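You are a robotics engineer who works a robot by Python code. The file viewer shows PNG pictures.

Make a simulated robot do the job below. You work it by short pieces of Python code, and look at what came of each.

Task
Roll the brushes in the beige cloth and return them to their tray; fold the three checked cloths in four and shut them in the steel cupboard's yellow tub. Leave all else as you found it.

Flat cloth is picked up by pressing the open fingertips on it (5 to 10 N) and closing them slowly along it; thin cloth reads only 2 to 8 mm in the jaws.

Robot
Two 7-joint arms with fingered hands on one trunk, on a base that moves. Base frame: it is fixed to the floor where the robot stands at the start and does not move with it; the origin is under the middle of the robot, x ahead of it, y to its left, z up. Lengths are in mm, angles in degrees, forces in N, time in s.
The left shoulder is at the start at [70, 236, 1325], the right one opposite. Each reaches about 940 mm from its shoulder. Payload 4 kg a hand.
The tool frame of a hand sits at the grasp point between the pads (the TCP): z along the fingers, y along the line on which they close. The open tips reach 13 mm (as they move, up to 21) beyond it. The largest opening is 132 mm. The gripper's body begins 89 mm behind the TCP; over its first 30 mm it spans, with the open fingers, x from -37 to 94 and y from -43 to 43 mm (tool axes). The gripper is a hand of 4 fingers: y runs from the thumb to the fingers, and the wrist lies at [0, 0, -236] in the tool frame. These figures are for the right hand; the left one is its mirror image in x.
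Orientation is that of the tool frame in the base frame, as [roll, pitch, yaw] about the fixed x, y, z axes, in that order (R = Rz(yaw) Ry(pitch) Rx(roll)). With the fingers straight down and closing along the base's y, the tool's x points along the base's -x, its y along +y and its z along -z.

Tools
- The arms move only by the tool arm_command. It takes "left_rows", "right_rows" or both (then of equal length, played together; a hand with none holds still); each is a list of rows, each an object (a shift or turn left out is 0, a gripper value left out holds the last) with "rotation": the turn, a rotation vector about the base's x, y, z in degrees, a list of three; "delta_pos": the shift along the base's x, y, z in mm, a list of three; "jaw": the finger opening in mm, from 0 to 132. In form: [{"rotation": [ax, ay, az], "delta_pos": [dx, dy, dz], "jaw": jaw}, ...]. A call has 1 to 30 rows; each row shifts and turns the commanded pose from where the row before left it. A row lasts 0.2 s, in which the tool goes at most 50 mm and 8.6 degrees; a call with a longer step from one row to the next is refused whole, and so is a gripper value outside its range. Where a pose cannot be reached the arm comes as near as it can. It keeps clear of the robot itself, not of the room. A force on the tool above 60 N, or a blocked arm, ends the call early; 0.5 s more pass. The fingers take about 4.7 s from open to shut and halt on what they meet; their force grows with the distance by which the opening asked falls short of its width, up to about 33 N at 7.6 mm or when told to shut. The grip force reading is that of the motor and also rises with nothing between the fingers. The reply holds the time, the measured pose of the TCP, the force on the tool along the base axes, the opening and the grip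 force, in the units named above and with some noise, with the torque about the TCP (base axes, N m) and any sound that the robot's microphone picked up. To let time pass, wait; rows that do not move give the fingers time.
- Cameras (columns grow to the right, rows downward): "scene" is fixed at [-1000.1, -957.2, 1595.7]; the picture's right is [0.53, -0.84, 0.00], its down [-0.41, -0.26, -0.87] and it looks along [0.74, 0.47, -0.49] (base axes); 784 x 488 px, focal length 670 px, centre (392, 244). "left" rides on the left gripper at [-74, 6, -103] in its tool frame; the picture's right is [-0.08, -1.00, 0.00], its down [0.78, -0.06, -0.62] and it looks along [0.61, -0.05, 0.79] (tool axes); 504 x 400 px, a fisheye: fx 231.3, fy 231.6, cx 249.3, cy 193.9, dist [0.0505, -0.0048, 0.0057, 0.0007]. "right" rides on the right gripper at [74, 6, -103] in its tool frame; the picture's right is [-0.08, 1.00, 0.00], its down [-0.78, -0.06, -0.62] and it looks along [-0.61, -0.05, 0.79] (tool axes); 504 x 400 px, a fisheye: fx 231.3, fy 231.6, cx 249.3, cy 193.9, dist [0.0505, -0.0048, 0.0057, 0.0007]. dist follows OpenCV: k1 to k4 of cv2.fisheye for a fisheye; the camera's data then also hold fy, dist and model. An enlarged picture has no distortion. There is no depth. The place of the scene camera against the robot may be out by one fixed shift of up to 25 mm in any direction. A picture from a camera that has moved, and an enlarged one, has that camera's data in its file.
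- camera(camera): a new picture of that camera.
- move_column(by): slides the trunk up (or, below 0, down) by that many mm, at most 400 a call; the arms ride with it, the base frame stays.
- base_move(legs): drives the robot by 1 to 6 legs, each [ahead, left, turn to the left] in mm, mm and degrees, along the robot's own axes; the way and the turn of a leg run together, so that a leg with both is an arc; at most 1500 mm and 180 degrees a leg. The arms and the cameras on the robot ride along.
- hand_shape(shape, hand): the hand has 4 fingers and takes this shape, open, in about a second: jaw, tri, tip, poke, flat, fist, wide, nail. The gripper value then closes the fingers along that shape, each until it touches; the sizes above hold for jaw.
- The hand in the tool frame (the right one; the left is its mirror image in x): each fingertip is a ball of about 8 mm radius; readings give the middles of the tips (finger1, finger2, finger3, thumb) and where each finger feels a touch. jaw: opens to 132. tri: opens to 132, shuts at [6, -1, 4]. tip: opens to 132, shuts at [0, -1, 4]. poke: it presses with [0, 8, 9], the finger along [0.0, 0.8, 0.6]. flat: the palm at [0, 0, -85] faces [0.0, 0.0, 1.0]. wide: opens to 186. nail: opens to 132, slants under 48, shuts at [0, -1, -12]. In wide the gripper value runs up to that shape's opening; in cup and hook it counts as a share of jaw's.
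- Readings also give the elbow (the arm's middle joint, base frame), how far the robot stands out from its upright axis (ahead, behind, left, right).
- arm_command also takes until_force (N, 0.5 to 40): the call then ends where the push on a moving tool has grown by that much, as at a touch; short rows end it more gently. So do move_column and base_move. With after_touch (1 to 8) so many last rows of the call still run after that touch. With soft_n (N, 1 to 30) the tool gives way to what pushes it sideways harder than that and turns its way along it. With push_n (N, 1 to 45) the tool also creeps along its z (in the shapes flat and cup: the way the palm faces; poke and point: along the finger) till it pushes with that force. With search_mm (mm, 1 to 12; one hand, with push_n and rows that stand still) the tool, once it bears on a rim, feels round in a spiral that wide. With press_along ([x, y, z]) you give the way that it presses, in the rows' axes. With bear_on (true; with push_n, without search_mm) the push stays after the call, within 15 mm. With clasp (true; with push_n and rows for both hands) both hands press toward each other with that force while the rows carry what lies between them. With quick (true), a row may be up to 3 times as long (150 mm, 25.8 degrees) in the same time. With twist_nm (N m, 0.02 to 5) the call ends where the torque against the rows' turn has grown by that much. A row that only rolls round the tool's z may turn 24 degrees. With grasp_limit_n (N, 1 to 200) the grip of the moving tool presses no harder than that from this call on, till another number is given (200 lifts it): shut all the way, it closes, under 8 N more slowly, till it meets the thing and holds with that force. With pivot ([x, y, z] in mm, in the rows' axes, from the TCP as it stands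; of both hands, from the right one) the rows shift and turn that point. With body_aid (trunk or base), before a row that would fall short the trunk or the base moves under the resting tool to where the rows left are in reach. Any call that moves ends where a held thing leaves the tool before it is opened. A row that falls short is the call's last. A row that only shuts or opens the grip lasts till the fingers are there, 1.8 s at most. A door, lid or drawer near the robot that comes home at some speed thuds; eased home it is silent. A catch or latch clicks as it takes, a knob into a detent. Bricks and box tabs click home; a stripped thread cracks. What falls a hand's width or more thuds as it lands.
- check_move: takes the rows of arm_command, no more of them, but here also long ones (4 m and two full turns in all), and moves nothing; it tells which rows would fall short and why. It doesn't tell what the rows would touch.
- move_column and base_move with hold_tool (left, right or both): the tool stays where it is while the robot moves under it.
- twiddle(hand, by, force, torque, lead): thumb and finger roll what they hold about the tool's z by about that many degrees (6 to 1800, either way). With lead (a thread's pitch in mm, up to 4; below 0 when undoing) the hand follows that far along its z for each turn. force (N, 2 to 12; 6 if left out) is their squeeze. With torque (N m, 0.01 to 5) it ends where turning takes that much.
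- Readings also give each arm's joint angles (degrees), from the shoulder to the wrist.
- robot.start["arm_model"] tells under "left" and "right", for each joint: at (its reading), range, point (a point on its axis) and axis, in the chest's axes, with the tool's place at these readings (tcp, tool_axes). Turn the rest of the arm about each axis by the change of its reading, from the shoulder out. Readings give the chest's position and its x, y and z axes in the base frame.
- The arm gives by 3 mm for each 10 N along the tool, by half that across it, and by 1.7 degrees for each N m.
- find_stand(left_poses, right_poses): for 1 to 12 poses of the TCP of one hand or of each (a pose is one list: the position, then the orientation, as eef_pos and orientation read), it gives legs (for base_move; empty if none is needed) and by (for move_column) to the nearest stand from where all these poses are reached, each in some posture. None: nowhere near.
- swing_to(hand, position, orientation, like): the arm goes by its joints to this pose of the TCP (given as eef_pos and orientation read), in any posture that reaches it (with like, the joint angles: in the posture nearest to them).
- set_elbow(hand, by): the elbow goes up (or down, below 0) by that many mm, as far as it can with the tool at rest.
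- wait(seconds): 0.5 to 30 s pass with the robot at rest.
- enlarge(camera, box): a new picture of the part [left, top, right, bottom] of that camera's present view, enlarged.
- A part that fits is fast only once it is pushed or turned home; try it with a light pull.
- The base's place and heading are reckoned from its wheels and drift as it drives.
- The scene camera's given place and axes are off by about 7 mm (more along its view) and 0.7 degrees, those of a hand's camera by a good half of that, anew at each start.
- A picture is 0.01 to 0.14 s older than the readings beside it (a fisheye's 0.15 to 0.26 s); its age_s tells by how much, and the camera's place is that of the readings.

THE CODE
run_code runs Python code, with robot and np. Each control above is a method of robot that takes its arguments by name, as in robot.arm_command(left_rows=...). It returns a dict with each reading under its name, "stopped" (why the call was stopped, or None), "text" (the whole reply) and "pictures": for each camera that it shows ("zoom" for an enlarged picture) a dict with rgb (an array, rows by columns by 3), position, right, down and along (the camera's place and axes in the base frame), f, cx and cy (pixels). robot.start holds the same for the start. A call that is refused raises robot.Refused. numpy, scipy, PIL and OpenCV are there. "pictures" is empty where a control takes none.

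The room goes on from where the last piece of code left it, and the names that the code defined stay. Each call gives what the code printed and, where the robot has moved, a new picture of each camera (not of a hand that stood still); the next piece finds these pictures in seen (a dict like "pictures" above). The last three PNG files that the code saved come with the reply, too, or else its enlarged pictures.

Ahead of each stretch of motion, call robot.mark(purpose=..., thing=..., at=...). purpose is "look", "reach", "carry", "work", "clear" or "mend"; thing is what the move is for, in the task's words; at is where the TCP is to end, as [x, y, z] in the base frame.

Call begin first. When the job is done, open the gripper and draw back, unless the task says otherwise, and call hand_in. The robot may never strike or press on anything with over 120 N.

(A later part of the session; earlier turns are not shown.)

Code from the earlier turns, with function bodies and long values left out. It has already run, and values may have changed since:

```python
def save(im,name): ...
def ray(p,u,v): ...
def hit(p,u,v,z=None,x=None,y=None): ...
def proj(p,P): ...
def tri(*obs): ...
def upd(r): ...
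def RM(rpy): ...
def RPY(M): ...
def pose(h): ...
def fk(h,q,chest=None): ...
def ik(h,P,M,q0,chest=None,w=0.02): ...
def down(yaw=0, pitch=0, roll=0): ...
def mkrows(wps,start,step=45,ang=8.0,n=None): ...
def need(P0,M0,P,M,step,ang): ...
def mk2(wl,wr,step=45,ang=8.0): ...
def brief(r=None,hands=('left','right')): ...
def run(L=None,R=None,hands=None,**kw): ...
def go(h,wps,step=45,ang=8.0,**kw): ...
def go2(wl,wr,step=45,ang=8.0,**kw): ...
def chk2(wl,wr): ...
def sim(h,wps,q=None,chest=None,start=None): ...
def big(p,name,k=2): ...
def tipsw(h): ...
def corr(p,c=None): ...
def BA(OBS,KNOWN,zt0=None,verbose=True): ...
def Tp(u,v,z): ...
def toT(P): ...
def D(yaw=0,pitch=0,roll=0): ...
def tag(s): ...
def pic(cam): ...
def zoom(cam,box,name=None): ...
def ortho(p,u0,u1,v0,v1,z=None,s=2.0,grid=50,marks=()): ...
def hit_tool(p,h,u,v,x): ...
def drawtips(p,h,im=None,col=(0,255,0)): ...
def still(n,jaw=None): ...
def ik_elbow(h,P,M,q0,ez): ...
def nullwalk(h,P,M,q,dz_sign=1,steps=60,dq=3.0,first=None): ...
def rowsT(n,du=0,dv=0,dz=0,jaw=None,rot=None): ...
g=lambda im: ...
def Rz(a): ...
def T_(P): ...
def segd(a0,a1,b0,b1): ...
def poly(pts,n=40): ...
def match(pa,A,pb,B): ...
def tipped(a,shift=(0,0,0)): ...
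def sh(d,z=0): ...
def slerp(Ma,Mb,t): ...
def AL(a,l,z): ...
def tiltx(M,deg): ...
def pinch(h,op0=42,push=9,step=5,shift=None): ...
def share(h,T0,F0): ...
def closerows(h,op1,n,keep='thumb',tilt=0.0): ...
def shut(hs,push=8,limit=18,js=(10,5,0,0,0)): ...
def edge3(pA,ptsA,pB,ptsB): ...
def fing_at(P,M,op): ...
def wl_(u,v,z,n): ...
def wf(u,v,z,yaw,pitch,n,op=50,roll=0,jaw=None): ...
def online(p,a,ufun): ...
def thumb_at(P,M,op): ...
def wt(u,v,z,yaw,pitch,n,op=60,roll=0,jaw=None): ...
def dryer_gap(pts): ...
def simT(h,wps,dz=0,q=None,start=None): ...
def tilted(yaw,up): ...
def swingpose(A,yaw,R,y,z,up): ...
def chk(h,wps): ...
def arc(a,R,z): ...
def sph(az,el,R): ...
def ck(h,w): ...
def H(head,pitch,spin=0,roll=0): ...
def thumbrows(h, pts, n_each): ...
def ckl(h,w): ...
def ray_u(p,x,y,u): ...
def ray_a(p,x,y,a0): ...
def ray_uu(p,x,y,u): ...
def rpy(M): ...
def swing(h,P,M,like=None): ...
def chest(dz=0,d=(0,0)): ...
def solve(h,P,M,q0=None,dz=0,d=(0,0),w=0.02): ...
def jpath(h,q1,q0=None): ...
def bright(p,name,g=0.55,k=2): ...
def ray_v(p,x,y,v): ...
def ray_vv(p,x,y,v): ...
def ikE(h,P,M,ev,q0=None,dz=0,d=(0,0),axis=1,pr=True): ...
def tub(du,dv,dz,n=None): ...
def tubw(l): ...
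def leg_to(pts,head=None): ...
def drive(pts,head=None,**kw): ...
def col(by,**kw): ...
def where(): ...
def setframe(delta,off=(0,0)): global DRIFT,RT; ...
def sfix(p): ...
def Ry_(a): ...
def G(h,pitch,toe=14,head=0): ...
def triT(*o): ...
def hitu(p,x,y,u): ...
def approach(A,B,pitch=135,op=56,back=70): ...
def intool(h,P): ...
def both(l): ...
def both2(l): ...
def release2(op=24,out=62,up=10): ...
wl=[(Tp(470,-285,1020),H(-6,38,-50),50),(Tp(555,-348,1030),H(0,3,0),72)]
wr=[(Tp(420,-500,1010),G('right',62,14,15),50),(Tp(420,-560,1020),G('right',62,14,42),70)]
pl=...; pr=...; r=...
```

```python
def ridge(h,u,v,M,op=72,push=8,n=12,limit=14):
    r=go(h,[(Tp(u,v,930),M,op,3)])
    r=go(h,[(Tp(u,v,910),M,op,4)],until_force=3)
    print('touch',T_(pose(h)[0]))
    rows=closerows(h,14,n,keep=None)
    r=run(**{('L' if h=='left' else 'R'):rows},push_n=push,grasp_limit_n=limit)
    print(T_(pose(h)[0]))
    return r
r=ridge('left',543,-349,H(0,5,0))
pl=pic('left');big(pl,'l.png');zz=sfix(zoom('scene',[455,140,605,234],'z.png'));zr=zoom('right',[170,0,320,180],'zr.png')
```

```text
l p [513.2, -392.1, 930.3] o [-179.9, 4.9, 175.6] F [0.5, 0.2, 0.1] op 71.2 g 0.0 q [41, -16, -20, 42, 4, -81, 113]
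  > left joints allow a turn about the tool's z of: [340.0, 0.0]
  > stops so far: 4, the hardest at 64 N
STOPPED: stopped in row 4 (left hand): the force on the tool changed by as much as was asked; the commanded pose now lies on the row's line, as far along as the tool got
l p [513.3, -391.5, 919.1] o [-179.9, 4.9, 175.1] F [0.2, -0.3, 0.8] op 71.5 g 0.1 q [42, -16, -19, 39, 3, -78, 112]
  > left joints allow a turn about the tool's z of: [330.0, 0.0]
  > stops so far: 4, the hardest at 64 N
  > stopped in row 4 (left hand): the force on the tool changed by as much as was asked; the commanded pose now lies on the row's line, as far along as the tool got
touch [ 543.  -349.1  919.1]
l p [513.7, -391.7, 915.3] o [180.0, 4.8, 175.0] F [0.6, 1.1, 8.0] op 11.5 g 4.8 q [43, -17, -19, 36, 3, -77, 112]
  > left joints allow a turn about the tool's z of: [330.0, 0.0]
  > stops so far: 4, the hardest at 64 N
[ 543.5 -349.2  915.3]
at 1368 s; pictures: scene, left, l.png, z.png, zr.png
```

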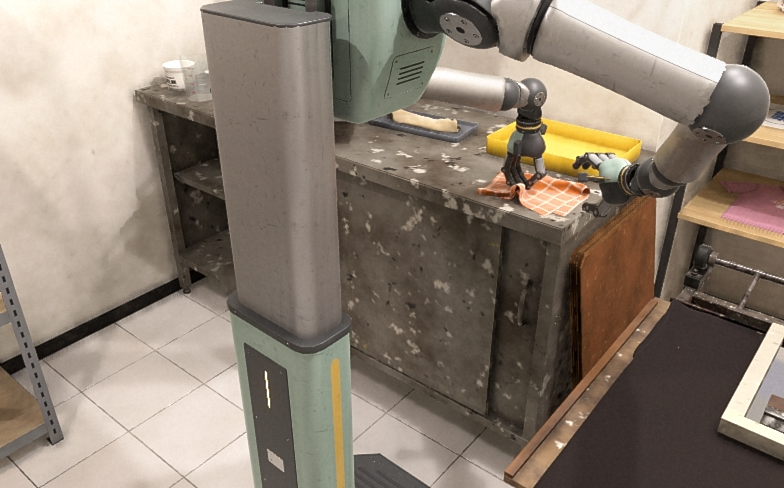

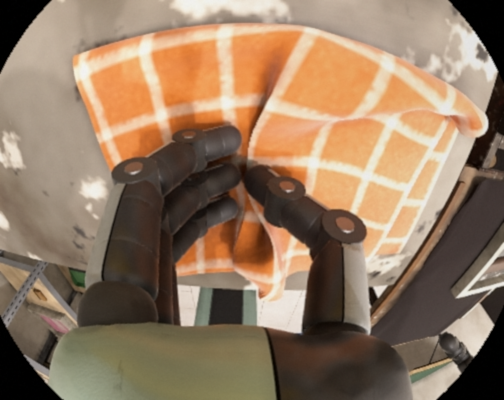

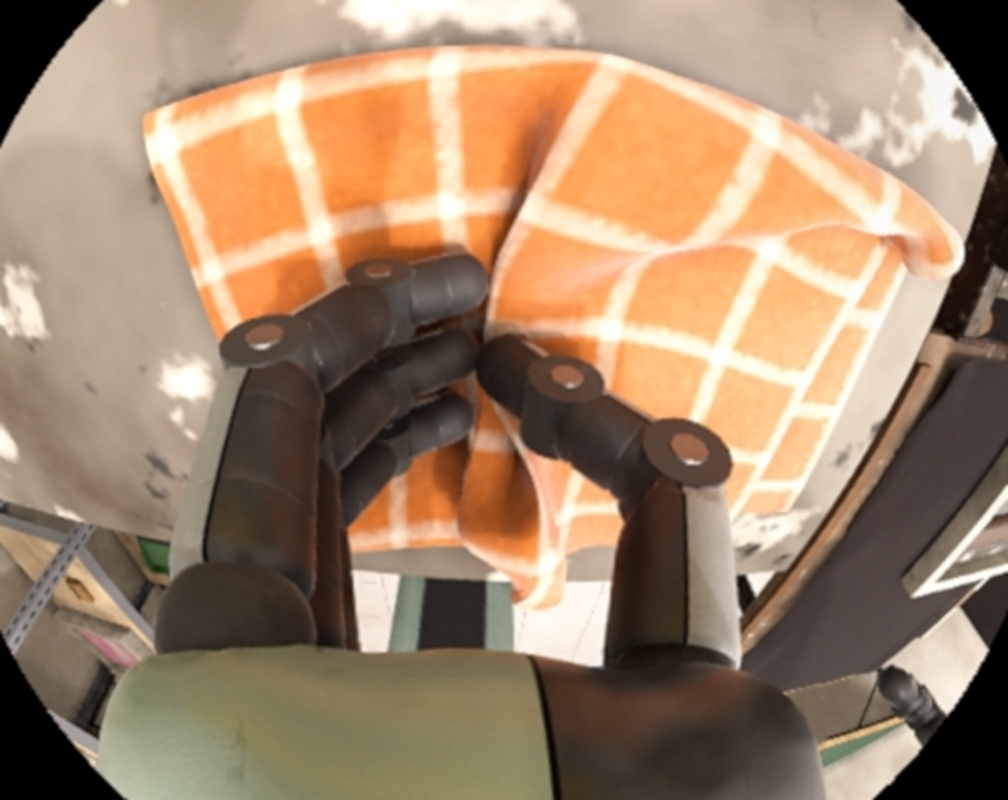

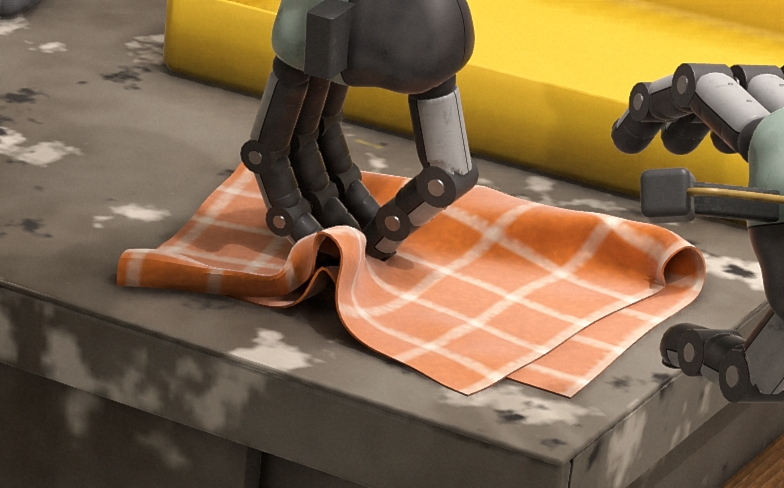

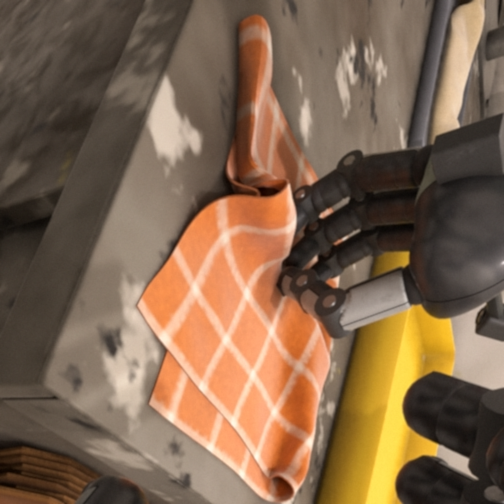

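```python
r=shut(['left'],push=8,limit=16,js=(6,0,0,0))
P,M=pose('left')
robot.mark(purpose='work',thing='orange checked cloth',at=[float(x) for x in P+[0,0,170]])
r=go('left',[(P+[0,0,52],M,None,5)]);where()
pl=pic('left');big(pl,'l.png');zz=sfix(zoom('scene',[455,130,605,224],'z.png'));zr=zoom('right',[170,0,330,180],'zr.png')
```

```text
l p [513.9, -392.1, 915.1] o [-179.9, 4.9, 175.0] F [-0.3, -0.1, 7.5] op 4.5 g 15.9 q [43, -17, -19, 36, 3, -77, 112]
  > left joints allow a turn about the tool's z of: [330.0, 0.0]
  > stops so far: 4, the hardest at 64 N
STOPPED: stopped in row 5 (left hand): the held thing left the tool; the commanded pose is now the measured one
l p [513.7, -391.4, 956.0] o [-179.8, 5.0, 175.1] F [0.0, -0.1, 0.0] op 0.0 g 15.8 q [40, -16, -20, 48, 5, -86, 111]
  > left joints allow a turn about the tool's z of: [350.0, 0.0]
  > stops so far: 4, the hardest at 64 N
  > stopped in row 5 (left hand): the held thing left the tool; the commanded pose is now the measured one
L [ 543.4 -348.9  956. ] R [ 420.1 -560.2 1019.2] eL [ 194. -194. 1223.] eR [  53. -872. 1348.] ch [-110. -323. 1457.] 03:20
at 1371 s; pictures: scene, left, l.png, z.png, zr.png
```

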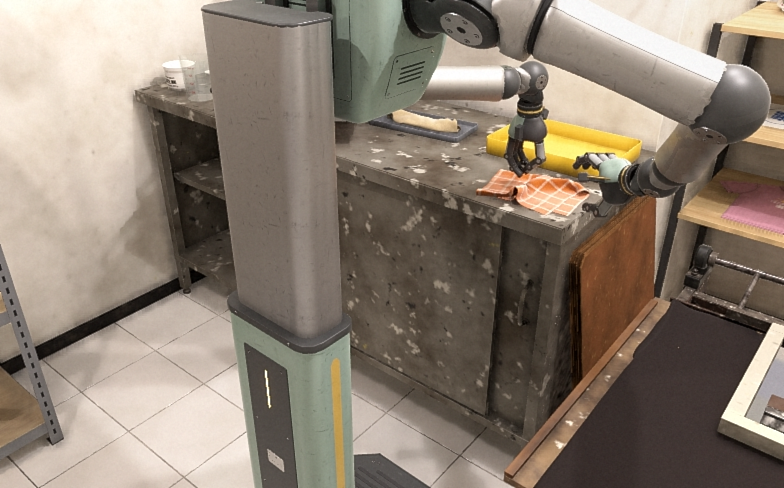

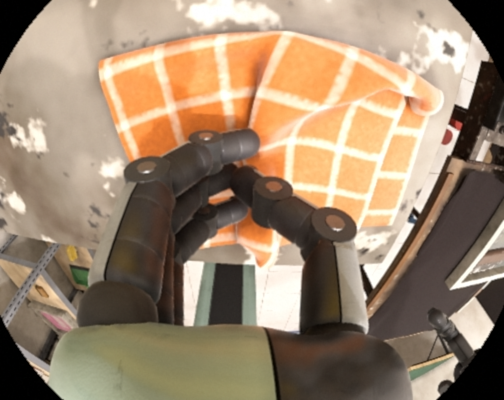

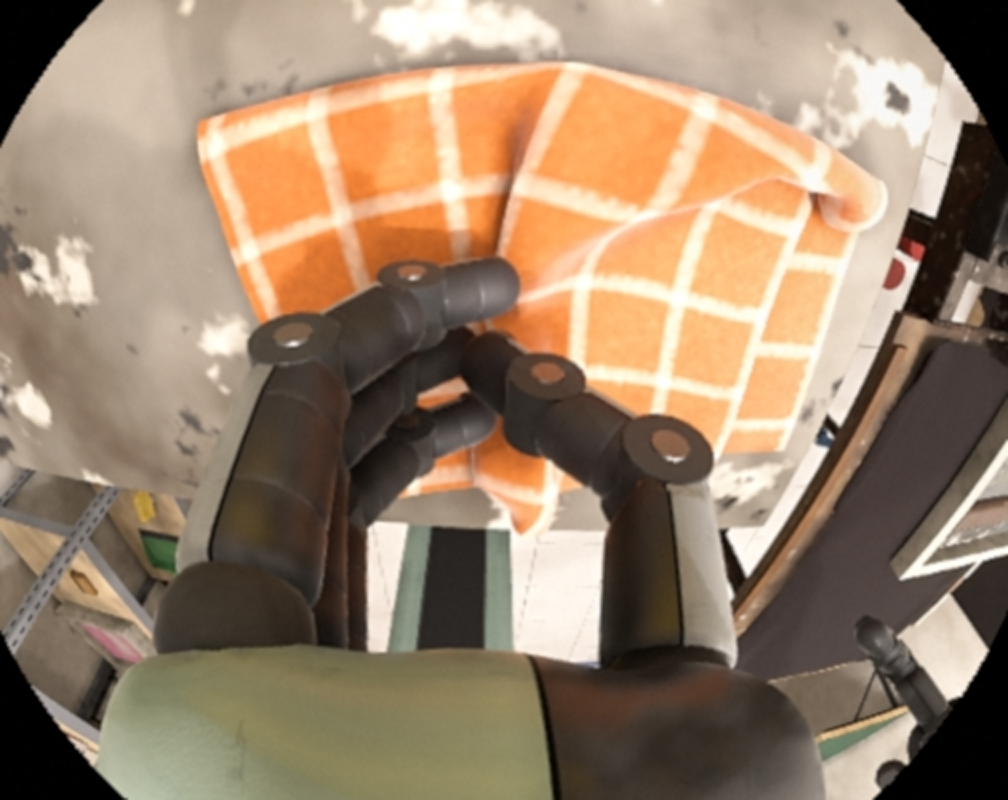

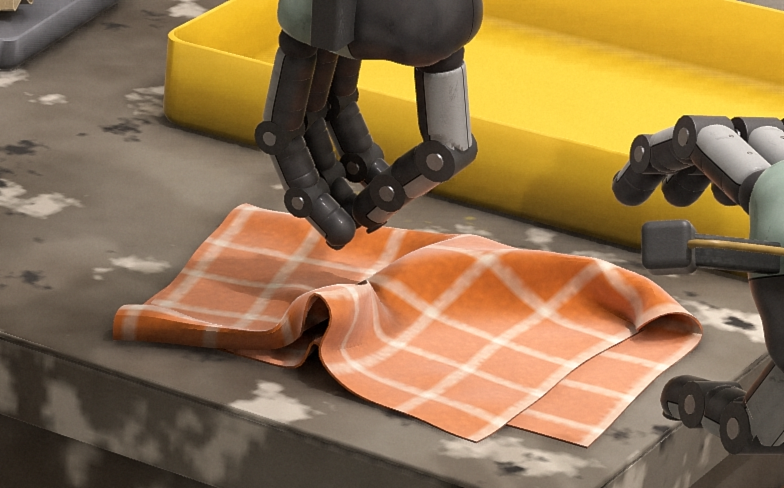

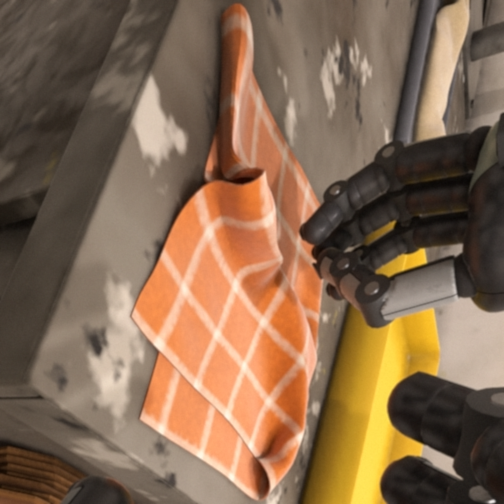

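```python
robot.mark(purpose='mend',thing='orange checked cloth',at=[float(x) for x in Tp(540,-405,918)])
r=drive([(72,-335)],hold_tool='left');where()
pl=pic('left');pr=pic('right');big(pr,'r.png')
save(np.hstack([ortho(pl,400,700,-560,-200,906,2,50),ortho(pr,400,700,-560,-200,906,2,50)]),'o.png')
```

```text
l p [514.4, -392.0, 956.3] o [-179.9, 4.9, 175.1] F [-0.2, -0.1, 0.5] op 0.0 g 3.1 q [38, -15, -21, 52, 5, -88, 111]
r p [386.2, -594.3, 1018.9] o [117.2, -6.7, 139.8] F [0.4, -0.7, 0.7] op 69.8 g 0.0 q [43, 69, -84, 97, -4, 22, 60]
  > stops so far: 4, the hardest at 64 N
  > cut short: leg 1
base T [-103.  -321.7] -5.7 chest [ -97.4 -324.4 1456.9]
L [ 544.2 -349.5  956.3] R [ 432.6 -561.4 1018.9] eL [ 195. -191. 1211.] eR [  64. -874. 1348.] ch [ -97. -324. 1457.] 03:22
at 1372 s; pictures: scene, right, r.png, o.png
```

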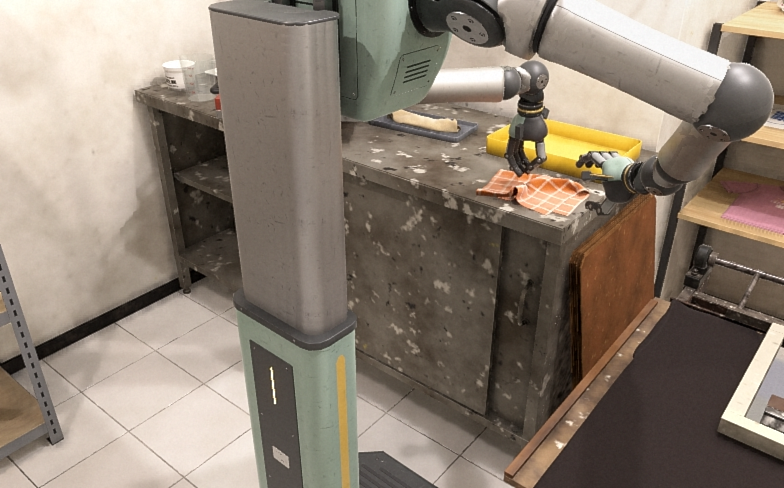

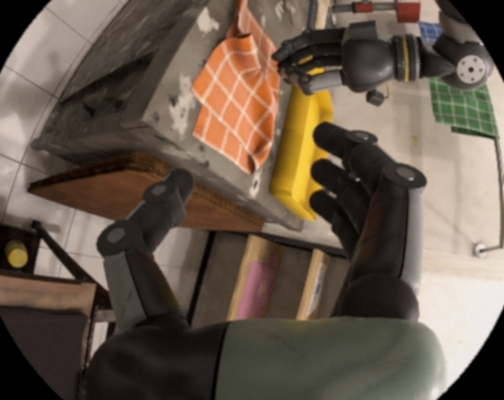

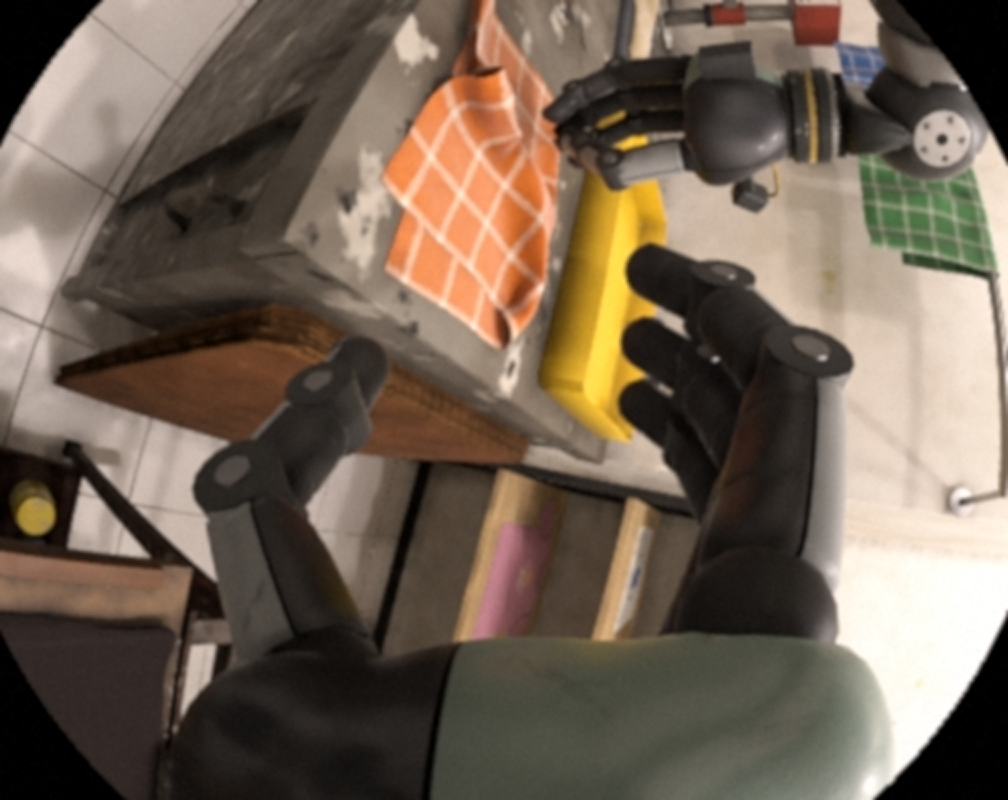

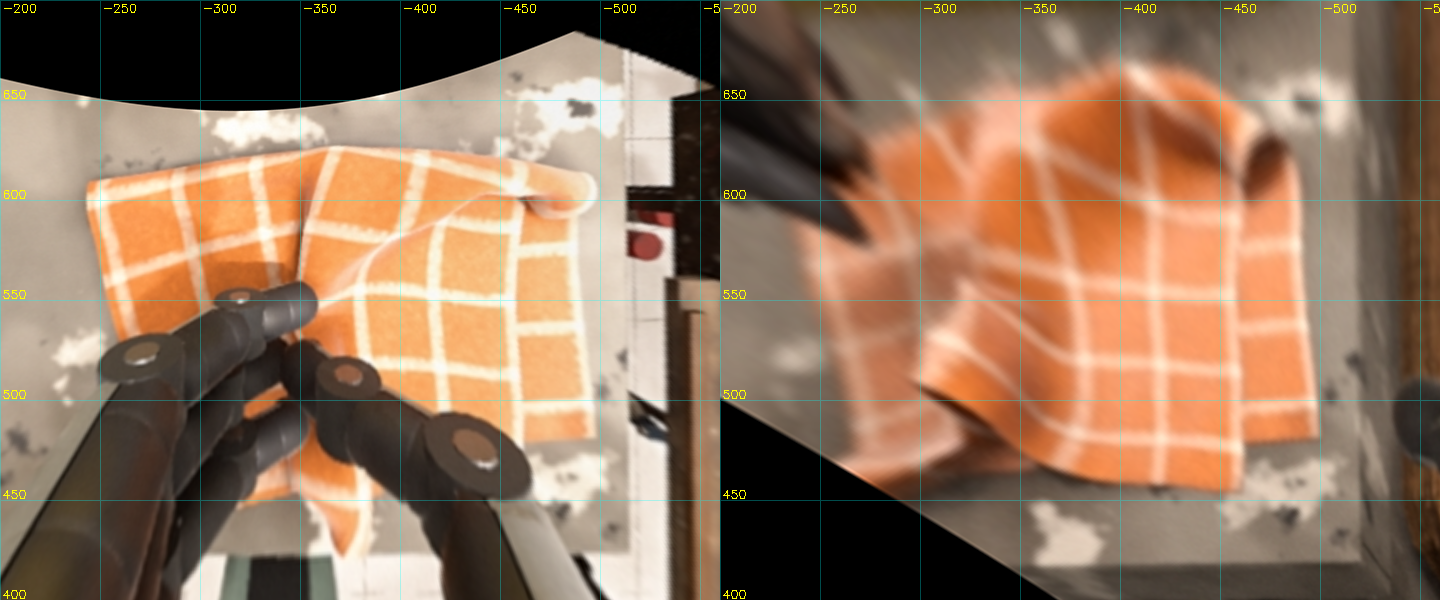

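```python
wl=[(Tp(480,-310,1020),H(-15,30,0),40),(Tp(310,-235,1045),H(-45,66,0),80)]
print(ck('left',wl));simT('left',wl)
r=go('left',wl)
if not r['stopped']:
    r=drive([(72,-335)]);where()
    MP=G('left',8,12,90)
    wr=[(Tp(560,-490,1000),G('left',35,0,70),20),(Tp(542,-432,950),MP,4)]
    print(ck('right',wr));simT('right',wr+[(Tp(542,-432,916),MP),(Tp(542,-505,916),MP),(Tp(540,-560,930),G('left',45,25,90)),(Tp(540,-530,900),G('left',62,30,90))])
```

```text
every row is in reach
[ 480. -310. 1020.] [ 13.   3. -31. 102.   1. -83. 107.] 0.0 0.0 elbow [  77.  -90. 1124.] [474, 438]
[ 310. -235. 1045.] [-32.  16.   3. 127. -43. -18. 106.] 0.0 0.0 elbow [-173.   10. 1157.] [628, 408]
l p [290.1, -259.7, 1045.6] o [-179.7, 65.8, 130.4] F [0.4, -0.5, -0.3] op 79.0 g 0.0 q [-30, 2, 13, 126, -59, -22, 102]
  > left joints allow a turn about the tool's z of: [290.0, -70.0]
  > stops so far: 4, the hardest at 64 N
l p [459.5, -282.3, 1046.1] o [-179.6, 65.8, 130.8] F [-0.1, -0.2, 0.0] op 79.0 g 0.0 q [-30, 2, 13, 126, -59, -22, 102]
r p [557.1, -616.6, 1019.0] o [117.2, -6.7, 140.1] F [0.6, -1.2, 0.6] op 69.8 g 0.0 q [43, 69, -84, 97, -4, 22, 60]
  > stops so far: 4, the hardest at 64 N
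base T [  65.7 -330.6] -5.2 chest [  71.4 -334.6 1456.6]
L [ 480.7 -244.5 1046.1] R [ 604.8 -569.9 1019. ] eL [  -4.  -78. 1140.] eR [ 240. -884. 1347.] ch [  71. -335. 1457.] 03:22
every row is in reach
[ 560. -490. 1000.] [ 60.  58. -89. 107. -39.  -4.  57.] 0.0 0.0 elbow [ 315. -851. 1354.] [892, 772]
[ 542. -432.  950.] [ 67.  34. -98. 104. -60. -31.  62.] 0.0 0.0 elbow [ 413. -743. 1332.] [889, 618]
[ 542. -432.  916.] [  64.   33. -100.  100.  -55.  -32.   57.] 0.0 0.0 elbow [ 409. -737. 1316.] [886, 612]
[ 542. -505.  916.] [  64.   44. -101.  103.  -50.  -29.   49.] 0.0 0.0 elbow [ 376. -791. 1334.] [892, 684]
[ 540. -560.  930.] [  47.   67. -100.  100.   -1.    8.   28.] 0.0 0.0 elbow [ 252. -877. 1340.] [892, 853]
[ 540. -530.  900.] [ 34.  57. -96.  85.  18.  23.  35.] 0.0 0.0 elbow [ 250. -847. 1278.] [892, 853]
at 1377 s; pictures: scene, right, left
```

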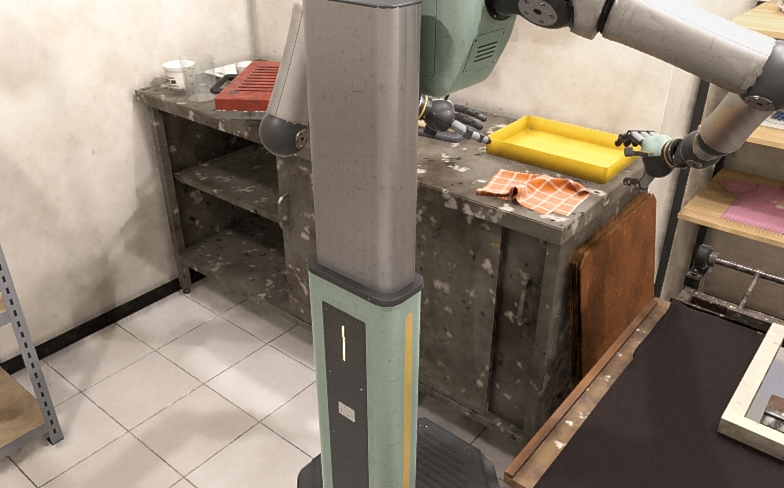

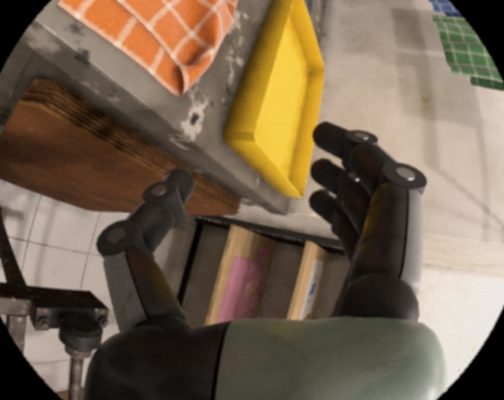

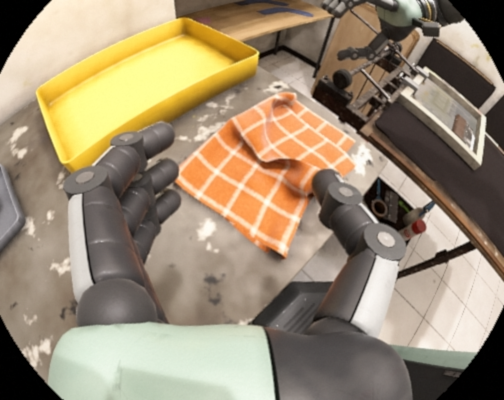

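```python
r=go('right',wr);where()
pl=pic('left');pr=pic('right')
save(np.hstack([ortho(pl,400,700,-560,-200,906,2,50),ortho(pr,400,700,-560,-200,906,2,50)]),'o.png')
```

```text
r p [505.2, -473.1, 950.2] o [171.9, 12.1, 173.8] F [1.7, -1.1, 0.5] op 3.2 g 0.1 q [66, 34, -97, 105, -61, -32, 62]
  > right joints allow a turn about the tool's z of: [120.0, -250.0]
  > stops so far: 4, the hardest at 64 N
L [ 479.5 -243.6 1046.3] R [ 541.5 -431.1  950.2] eL [  -5.  -78. 1140.] eR [ 410. -743. 1329.] ch [  71. -333. 1456.] 03:23
at 1379 s; pictures: scene, right, o.png
```

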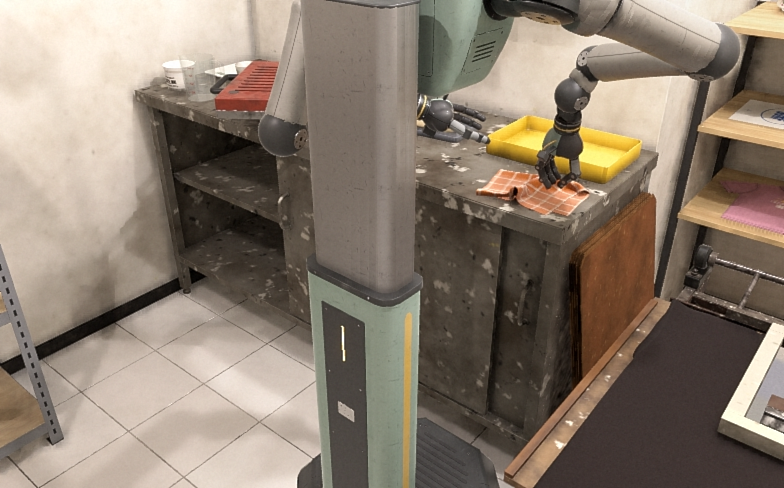

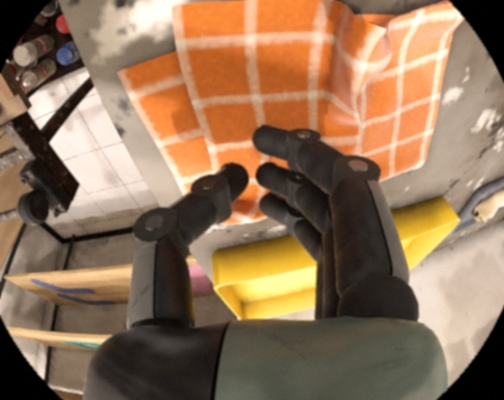

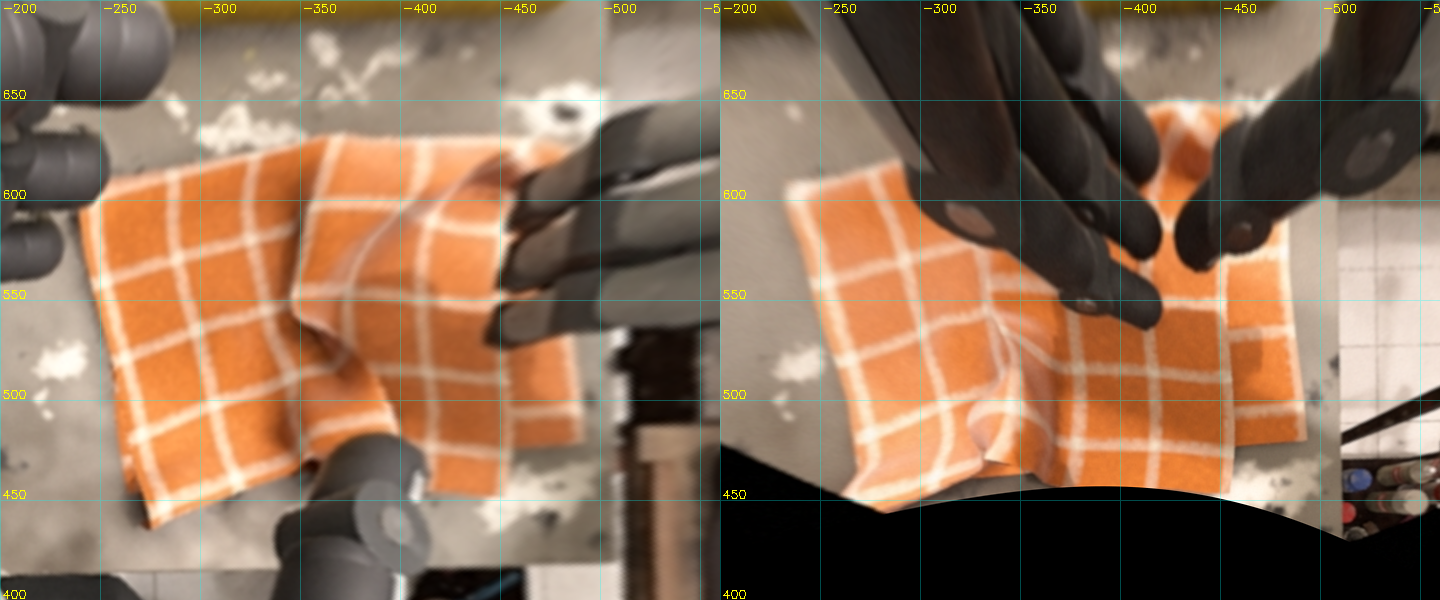

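```python
MP=G('left',3,3,90)
r=go('right',[(Tp(530,-420,928),MP,4,2)])
r=go('right',[(Tp(530,-420,910),MP,4,4)],until_force=2.5)
P,M=pose('right');print(T_(P))
r=go('right',[(P+Tp(5,-42,0),MP,None,8)],push_n=3.5);where()
def views(u0=400,u1=700,v0=-580,v1=-200,z=906):
    global pl,pr
    pl=pic('left');pr=pic('right')
    save(np.hstack([ortho(pl,u0,u1,v0,v1,z,2,50),ortho(pr,u0,u1,v0,v1,z,2,50)]),'o.png')
views();zz=sfix(zoom('scene',[465,140,615,234],'z.png'))
```

```text
r p [494.8, -461.2, 927.9] o [176.9, 2.8, 175.3] F [1.3, -1.3, 0.0] op 3.0 g 0.0 q [66, 26, -97, 94, -69, -24, 64]
  > right joints allow a turn about the tool's z of: [110.0, -260.0]
  > stops so far: 4, the hardest at 64 N
STOPPED: stopped in row 4 (right hand): the force on the tool changed by as much as was asked; the commanded pose now lies on the row's line, as far along as the tool got
r p [495.3, -461.2, 918.6] o [177.0, 2.8, 175.3] F [-0.3, 0.3, 1.3] op 3.5 g 0.0 q [65, 26, -97, 93, -68, -24, 63]
  > right joints allow a turn about the tool's z of: [120.0, -260.0]
  > stops so far: 4, the hardest at 64 N
  > stopped in row 4 (right hand): the force on the tool changed by as much as was asked; the commanded pose now lies on the row's line, as far along as the tool got
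[ 530.7 -420.   918.6]
r p [497.4, -503.2, 918.5] o [176.9, 2.8, 175.3] F [0.0, 1.0, 5.2] op 3.0 g 0.1 q [65, 31, -97, 94, -67, -23, 58]
  > right joints allow a turn about the tool's z of: [120.0, -250.0]
  > stops so far: 4, the hardest at 64 N
L [ 479.6 -243.5 1046.1] R [ 536.2 -461.7  918.5] eL [  -4.  -78. 1140.] eR [ 417. -727. 1323.] ch [  70. -333. 1456.] 03:23
at 1385 s; pictures: scene, right, o.png, z.png
```

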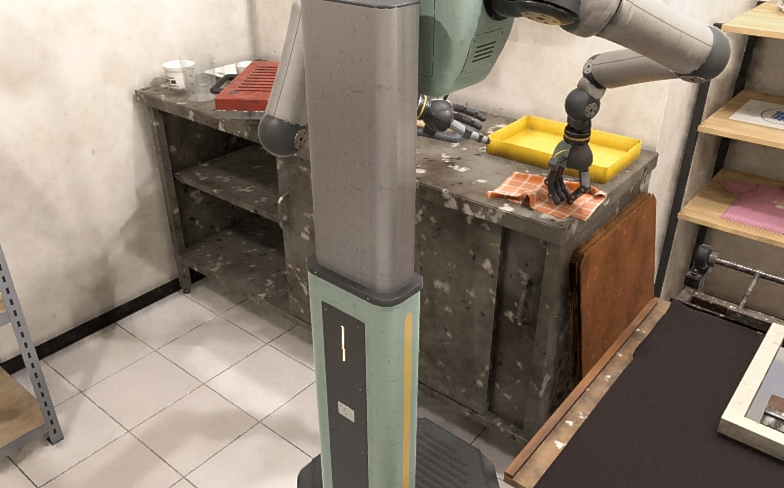

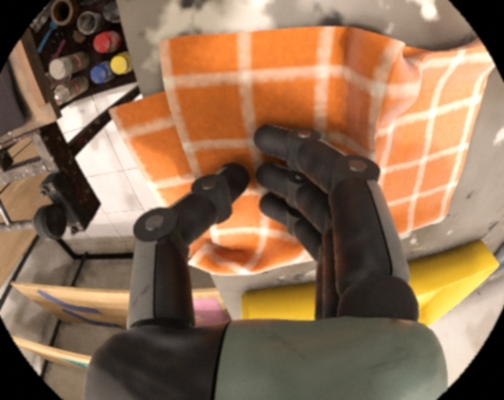

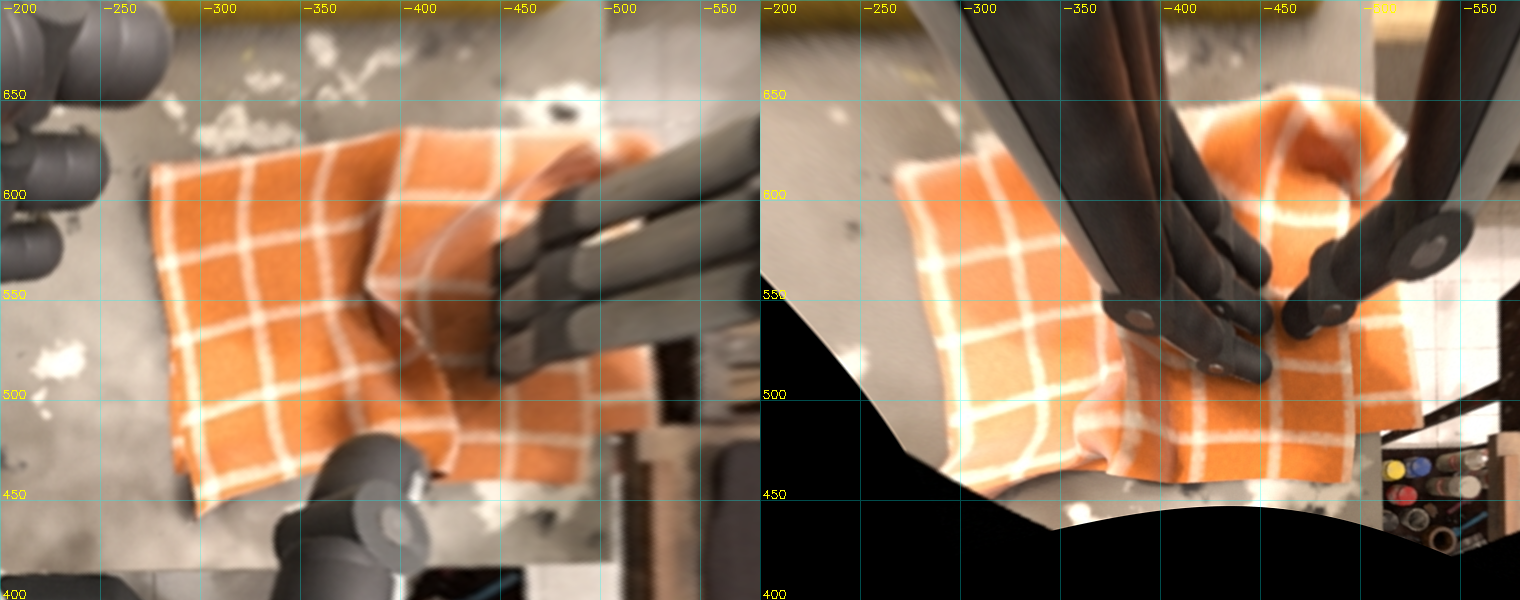

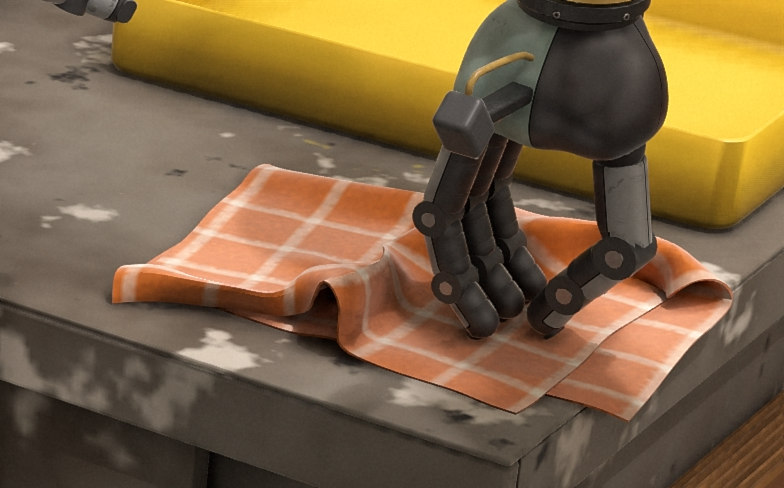

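```python
MQ=H(-45,35,0)
Bq=Tp(535,-312,914);off=MQ@np.array([23,10,5.])
wl=[(Bq-off+[0,0,16],MQ,6,5)]
print(ck('left',wl))
r=go('left',wl)
r=go('left',[(Bq-off+[0,0,-8],MQ,6,4)],until_force=3)
r=run(L=still(3,6),push_n=6,bear_on=True)
print([T_(t) for t in tipsw('left')])
P,M=pose('right')
r=go('right',[(P+Tp(4,-30,0),MP,None,7)],push_n=3);where()
views();zz=sfix(zoom('scene',[465,140,615,234],'z.png'))
```

```text
every row is in reach
l p [510.3, -373.1, 946.4] o [180.0, 35.1, 130.2] F [0.4, -0.2, 0.0] op 11.0 g 4.4 q [-9, -3, -11, 108, -38, -66, 94]
  > left joints allow a turn about the tool's z of: [360.0, -10.0]
  > stops so far: 4, the hardest at 64 N
STOPPED: stopped in row 4 (left hand): the force on the tool changed by as much as was asked; the commanded pose now lies on the row's line, as far along as the tool got
l p [511.6, -373.7, 929.0] o [-180.0, 35.0, 130.7] F [-0.1, -0.8, 1.3] op 6.0 g 0.1 q [-9, -1, -14, 106, -33, -63, 92]
  > left joints allow a turn about the tool's z of: [360.0, -20.0]
  > stops so far: 4, the hardest at 64 N
  > stopped in row 4 (left hand): the force on the tool changed by as much as was asked; the commanded pose now lies on the row's line, as far along as the tool got
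l p [512.8, -373.9, 928.5] o [179.9, 35.1, 130.6] F [-0.5, 0.6, 6.0] op 5.8 g 0.0 q [-9, -1, -14, 106, -32, -62, 92]
  > left joints allow a turn about the tool's z of: [360.0, -20.0]
  > stops so far: 4, the hardest at 64 N
[array([ 564.4, -339.3,  937.2]), array([ 551.6, -325.2,  924.6]), array([ 536.9, -313.5,  911.1]), array([ 533.9, -341. ,  925.5])]
r p [498.9, -533.6, 918.1] o [177.1, 3.1, 175.3] F [-0.4, 1.4, 3.5] op 4.0 g 0.0 q [65, 35, -97, 95, -66, -23, 55]
  > right joints allow a turn about the tool's z of: [130.0, -250.0]
  > stops so far: 4, the hardest at 64 N
L [ 541.1 -332.4  928.6] R [ 540.1 -491.9  918.1] eL [ 115. -110. 1109.] eR [ 405. -748. 1327.] ch [  70. -334. 1456.] 03:25
at 1390 s; pictures: scene, right, left, o.png, z.png
```

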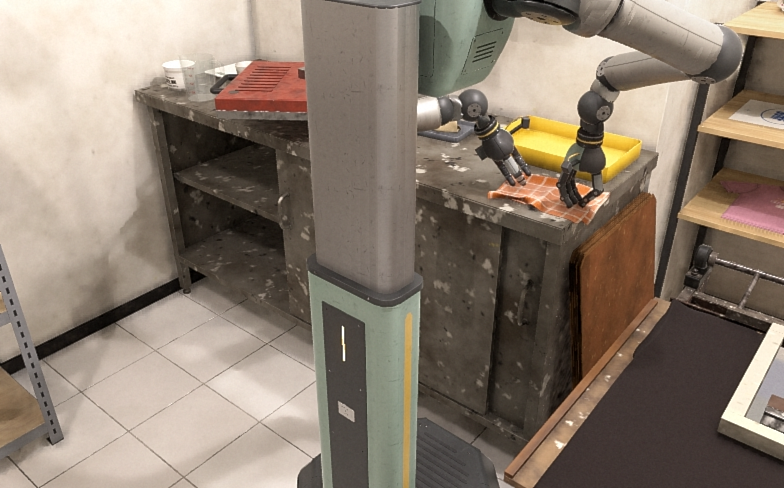

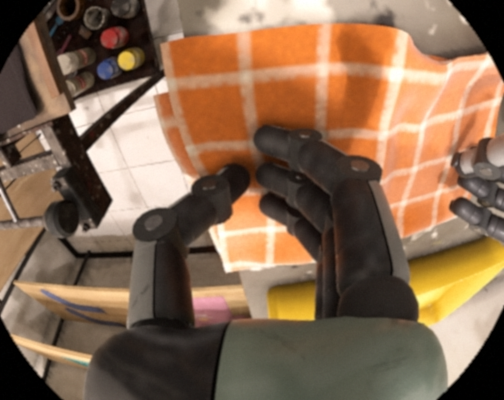

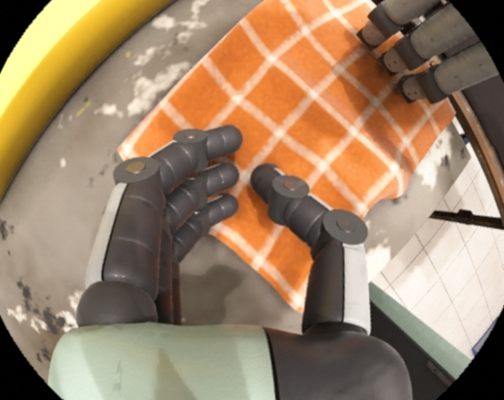

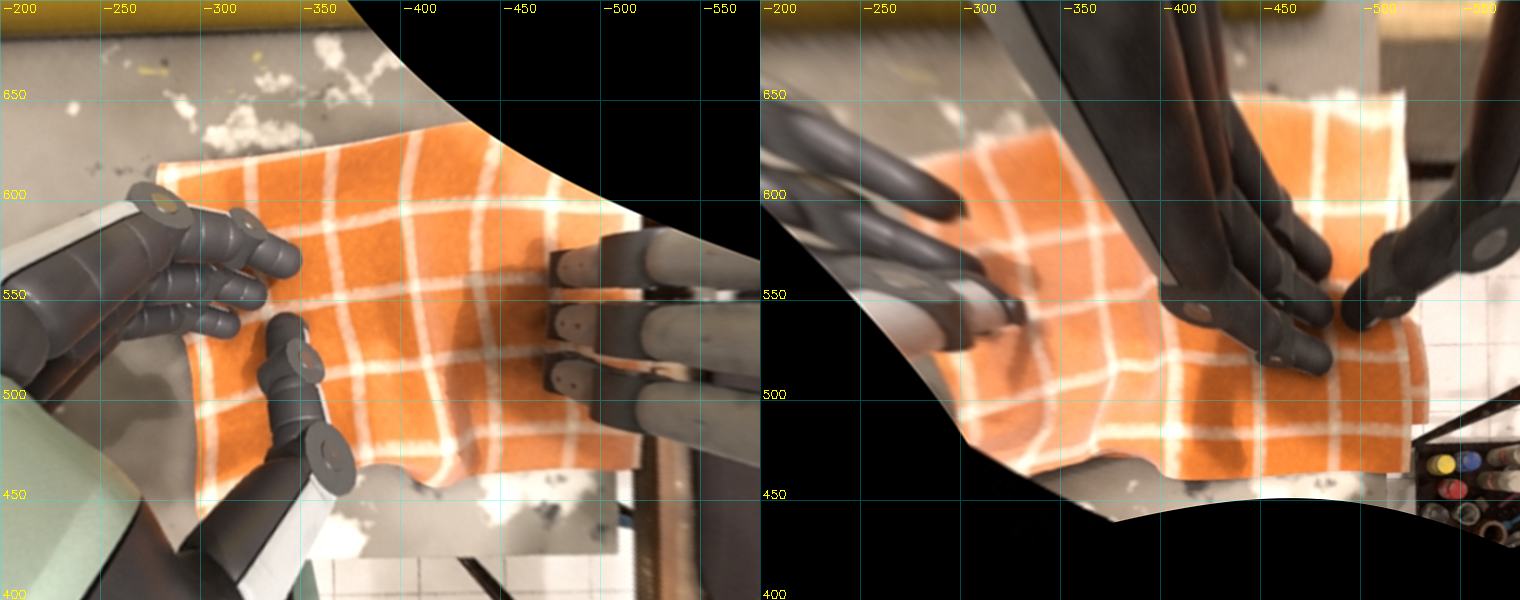

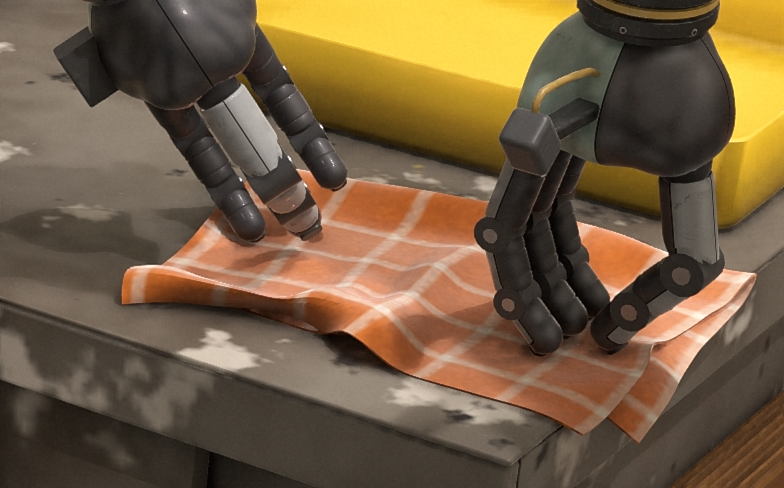

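```python
PLq,MLq=pose('left');P,M=pose('right')
r=go('left',[(PLq+[0,0,25],MLq,None,2),(Tp(480,-270,1030),H(-45,58,0),70)])
r=go('right',[(P+Tp(0,-8,-1),MP,None,3)],push_n=3)
MS=G('left',55,25,90)
def bythumb(u,v,z,M,op): return Tp(u,v,z)-M@np.array([0,-(op/2+10),4.])
P,M=pose('right')
robot.mark(purpose='reach',thing='orange checked cloth',at=[float(x) for x in bythumb(555,-505,921,MS,44)])
wr=[(P+[0,0,24],MP,8,2),(bythumb(550,-566,930,G('left',40,18,90),30),G('left',40,18,90),36),(bythumb(555,-560,880,MS,44),MS,44,3)]
print(ck('right',wr))
r=go('right',wr);where();print([T_(t) for t in tipsw('right')])
views();big(pr,'r.png');zz=sfix(zoom('scene',[500,150,650,244],'z.png'))
```

```text
l p [457.2, -307.4, 1027.2] o [179.9, 57.6, 130.1] F [-0.1, -0.2, 0.3] op 64.0 g 0.1 q [-27, -2, 8, 127, -59, -36, 101]
  > left joints allow a turn about the tool's z of: [290.0, -60.0]
  > stops so far: 4, the hardest at 64 N
r p [498.6, -541.0, 917.8] o [177.2, 3.1, 175.2] F [0.3, 0.6, 3.2] op 4.0 g 0.1 q [65, 36, -97, 95, -65, -23, 54]
  > right joints allow a turn about the tool's z of: [130.0, -240.0]
  > stops so far: 4, the hardest at 64 N
every row is in reach
r p [506.5, -587.6, 907.1] o [122.0, 13.9, 154.7] F [-0.6, -0.2, 0.8] op 43.0 g 0.0 q [35, 60, -87, 88, 0, 21, 28]
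  > right joints allow a turn about the tool's z of: [190.0, -220.0]
  > stops so far: 4, the hardest at 64 N
L [ 480.6 -270.4 1026.8] R [ 552.  -545.1  907.1] eL [  10. -101. 1133.] eR [ 248. -857. 1294.] ch [  70. -335. 1456.] 03:26
[array([ 533.5, -517. ,  923.4]), array([ 554. , -524.8,  929.5]), array([ 575.8, -531.2,  933.7]), array([ 553.5, -561.4,  878.9])]
at 1396 s; pictures: scene, right, left, o.png, r.png, z.png
```

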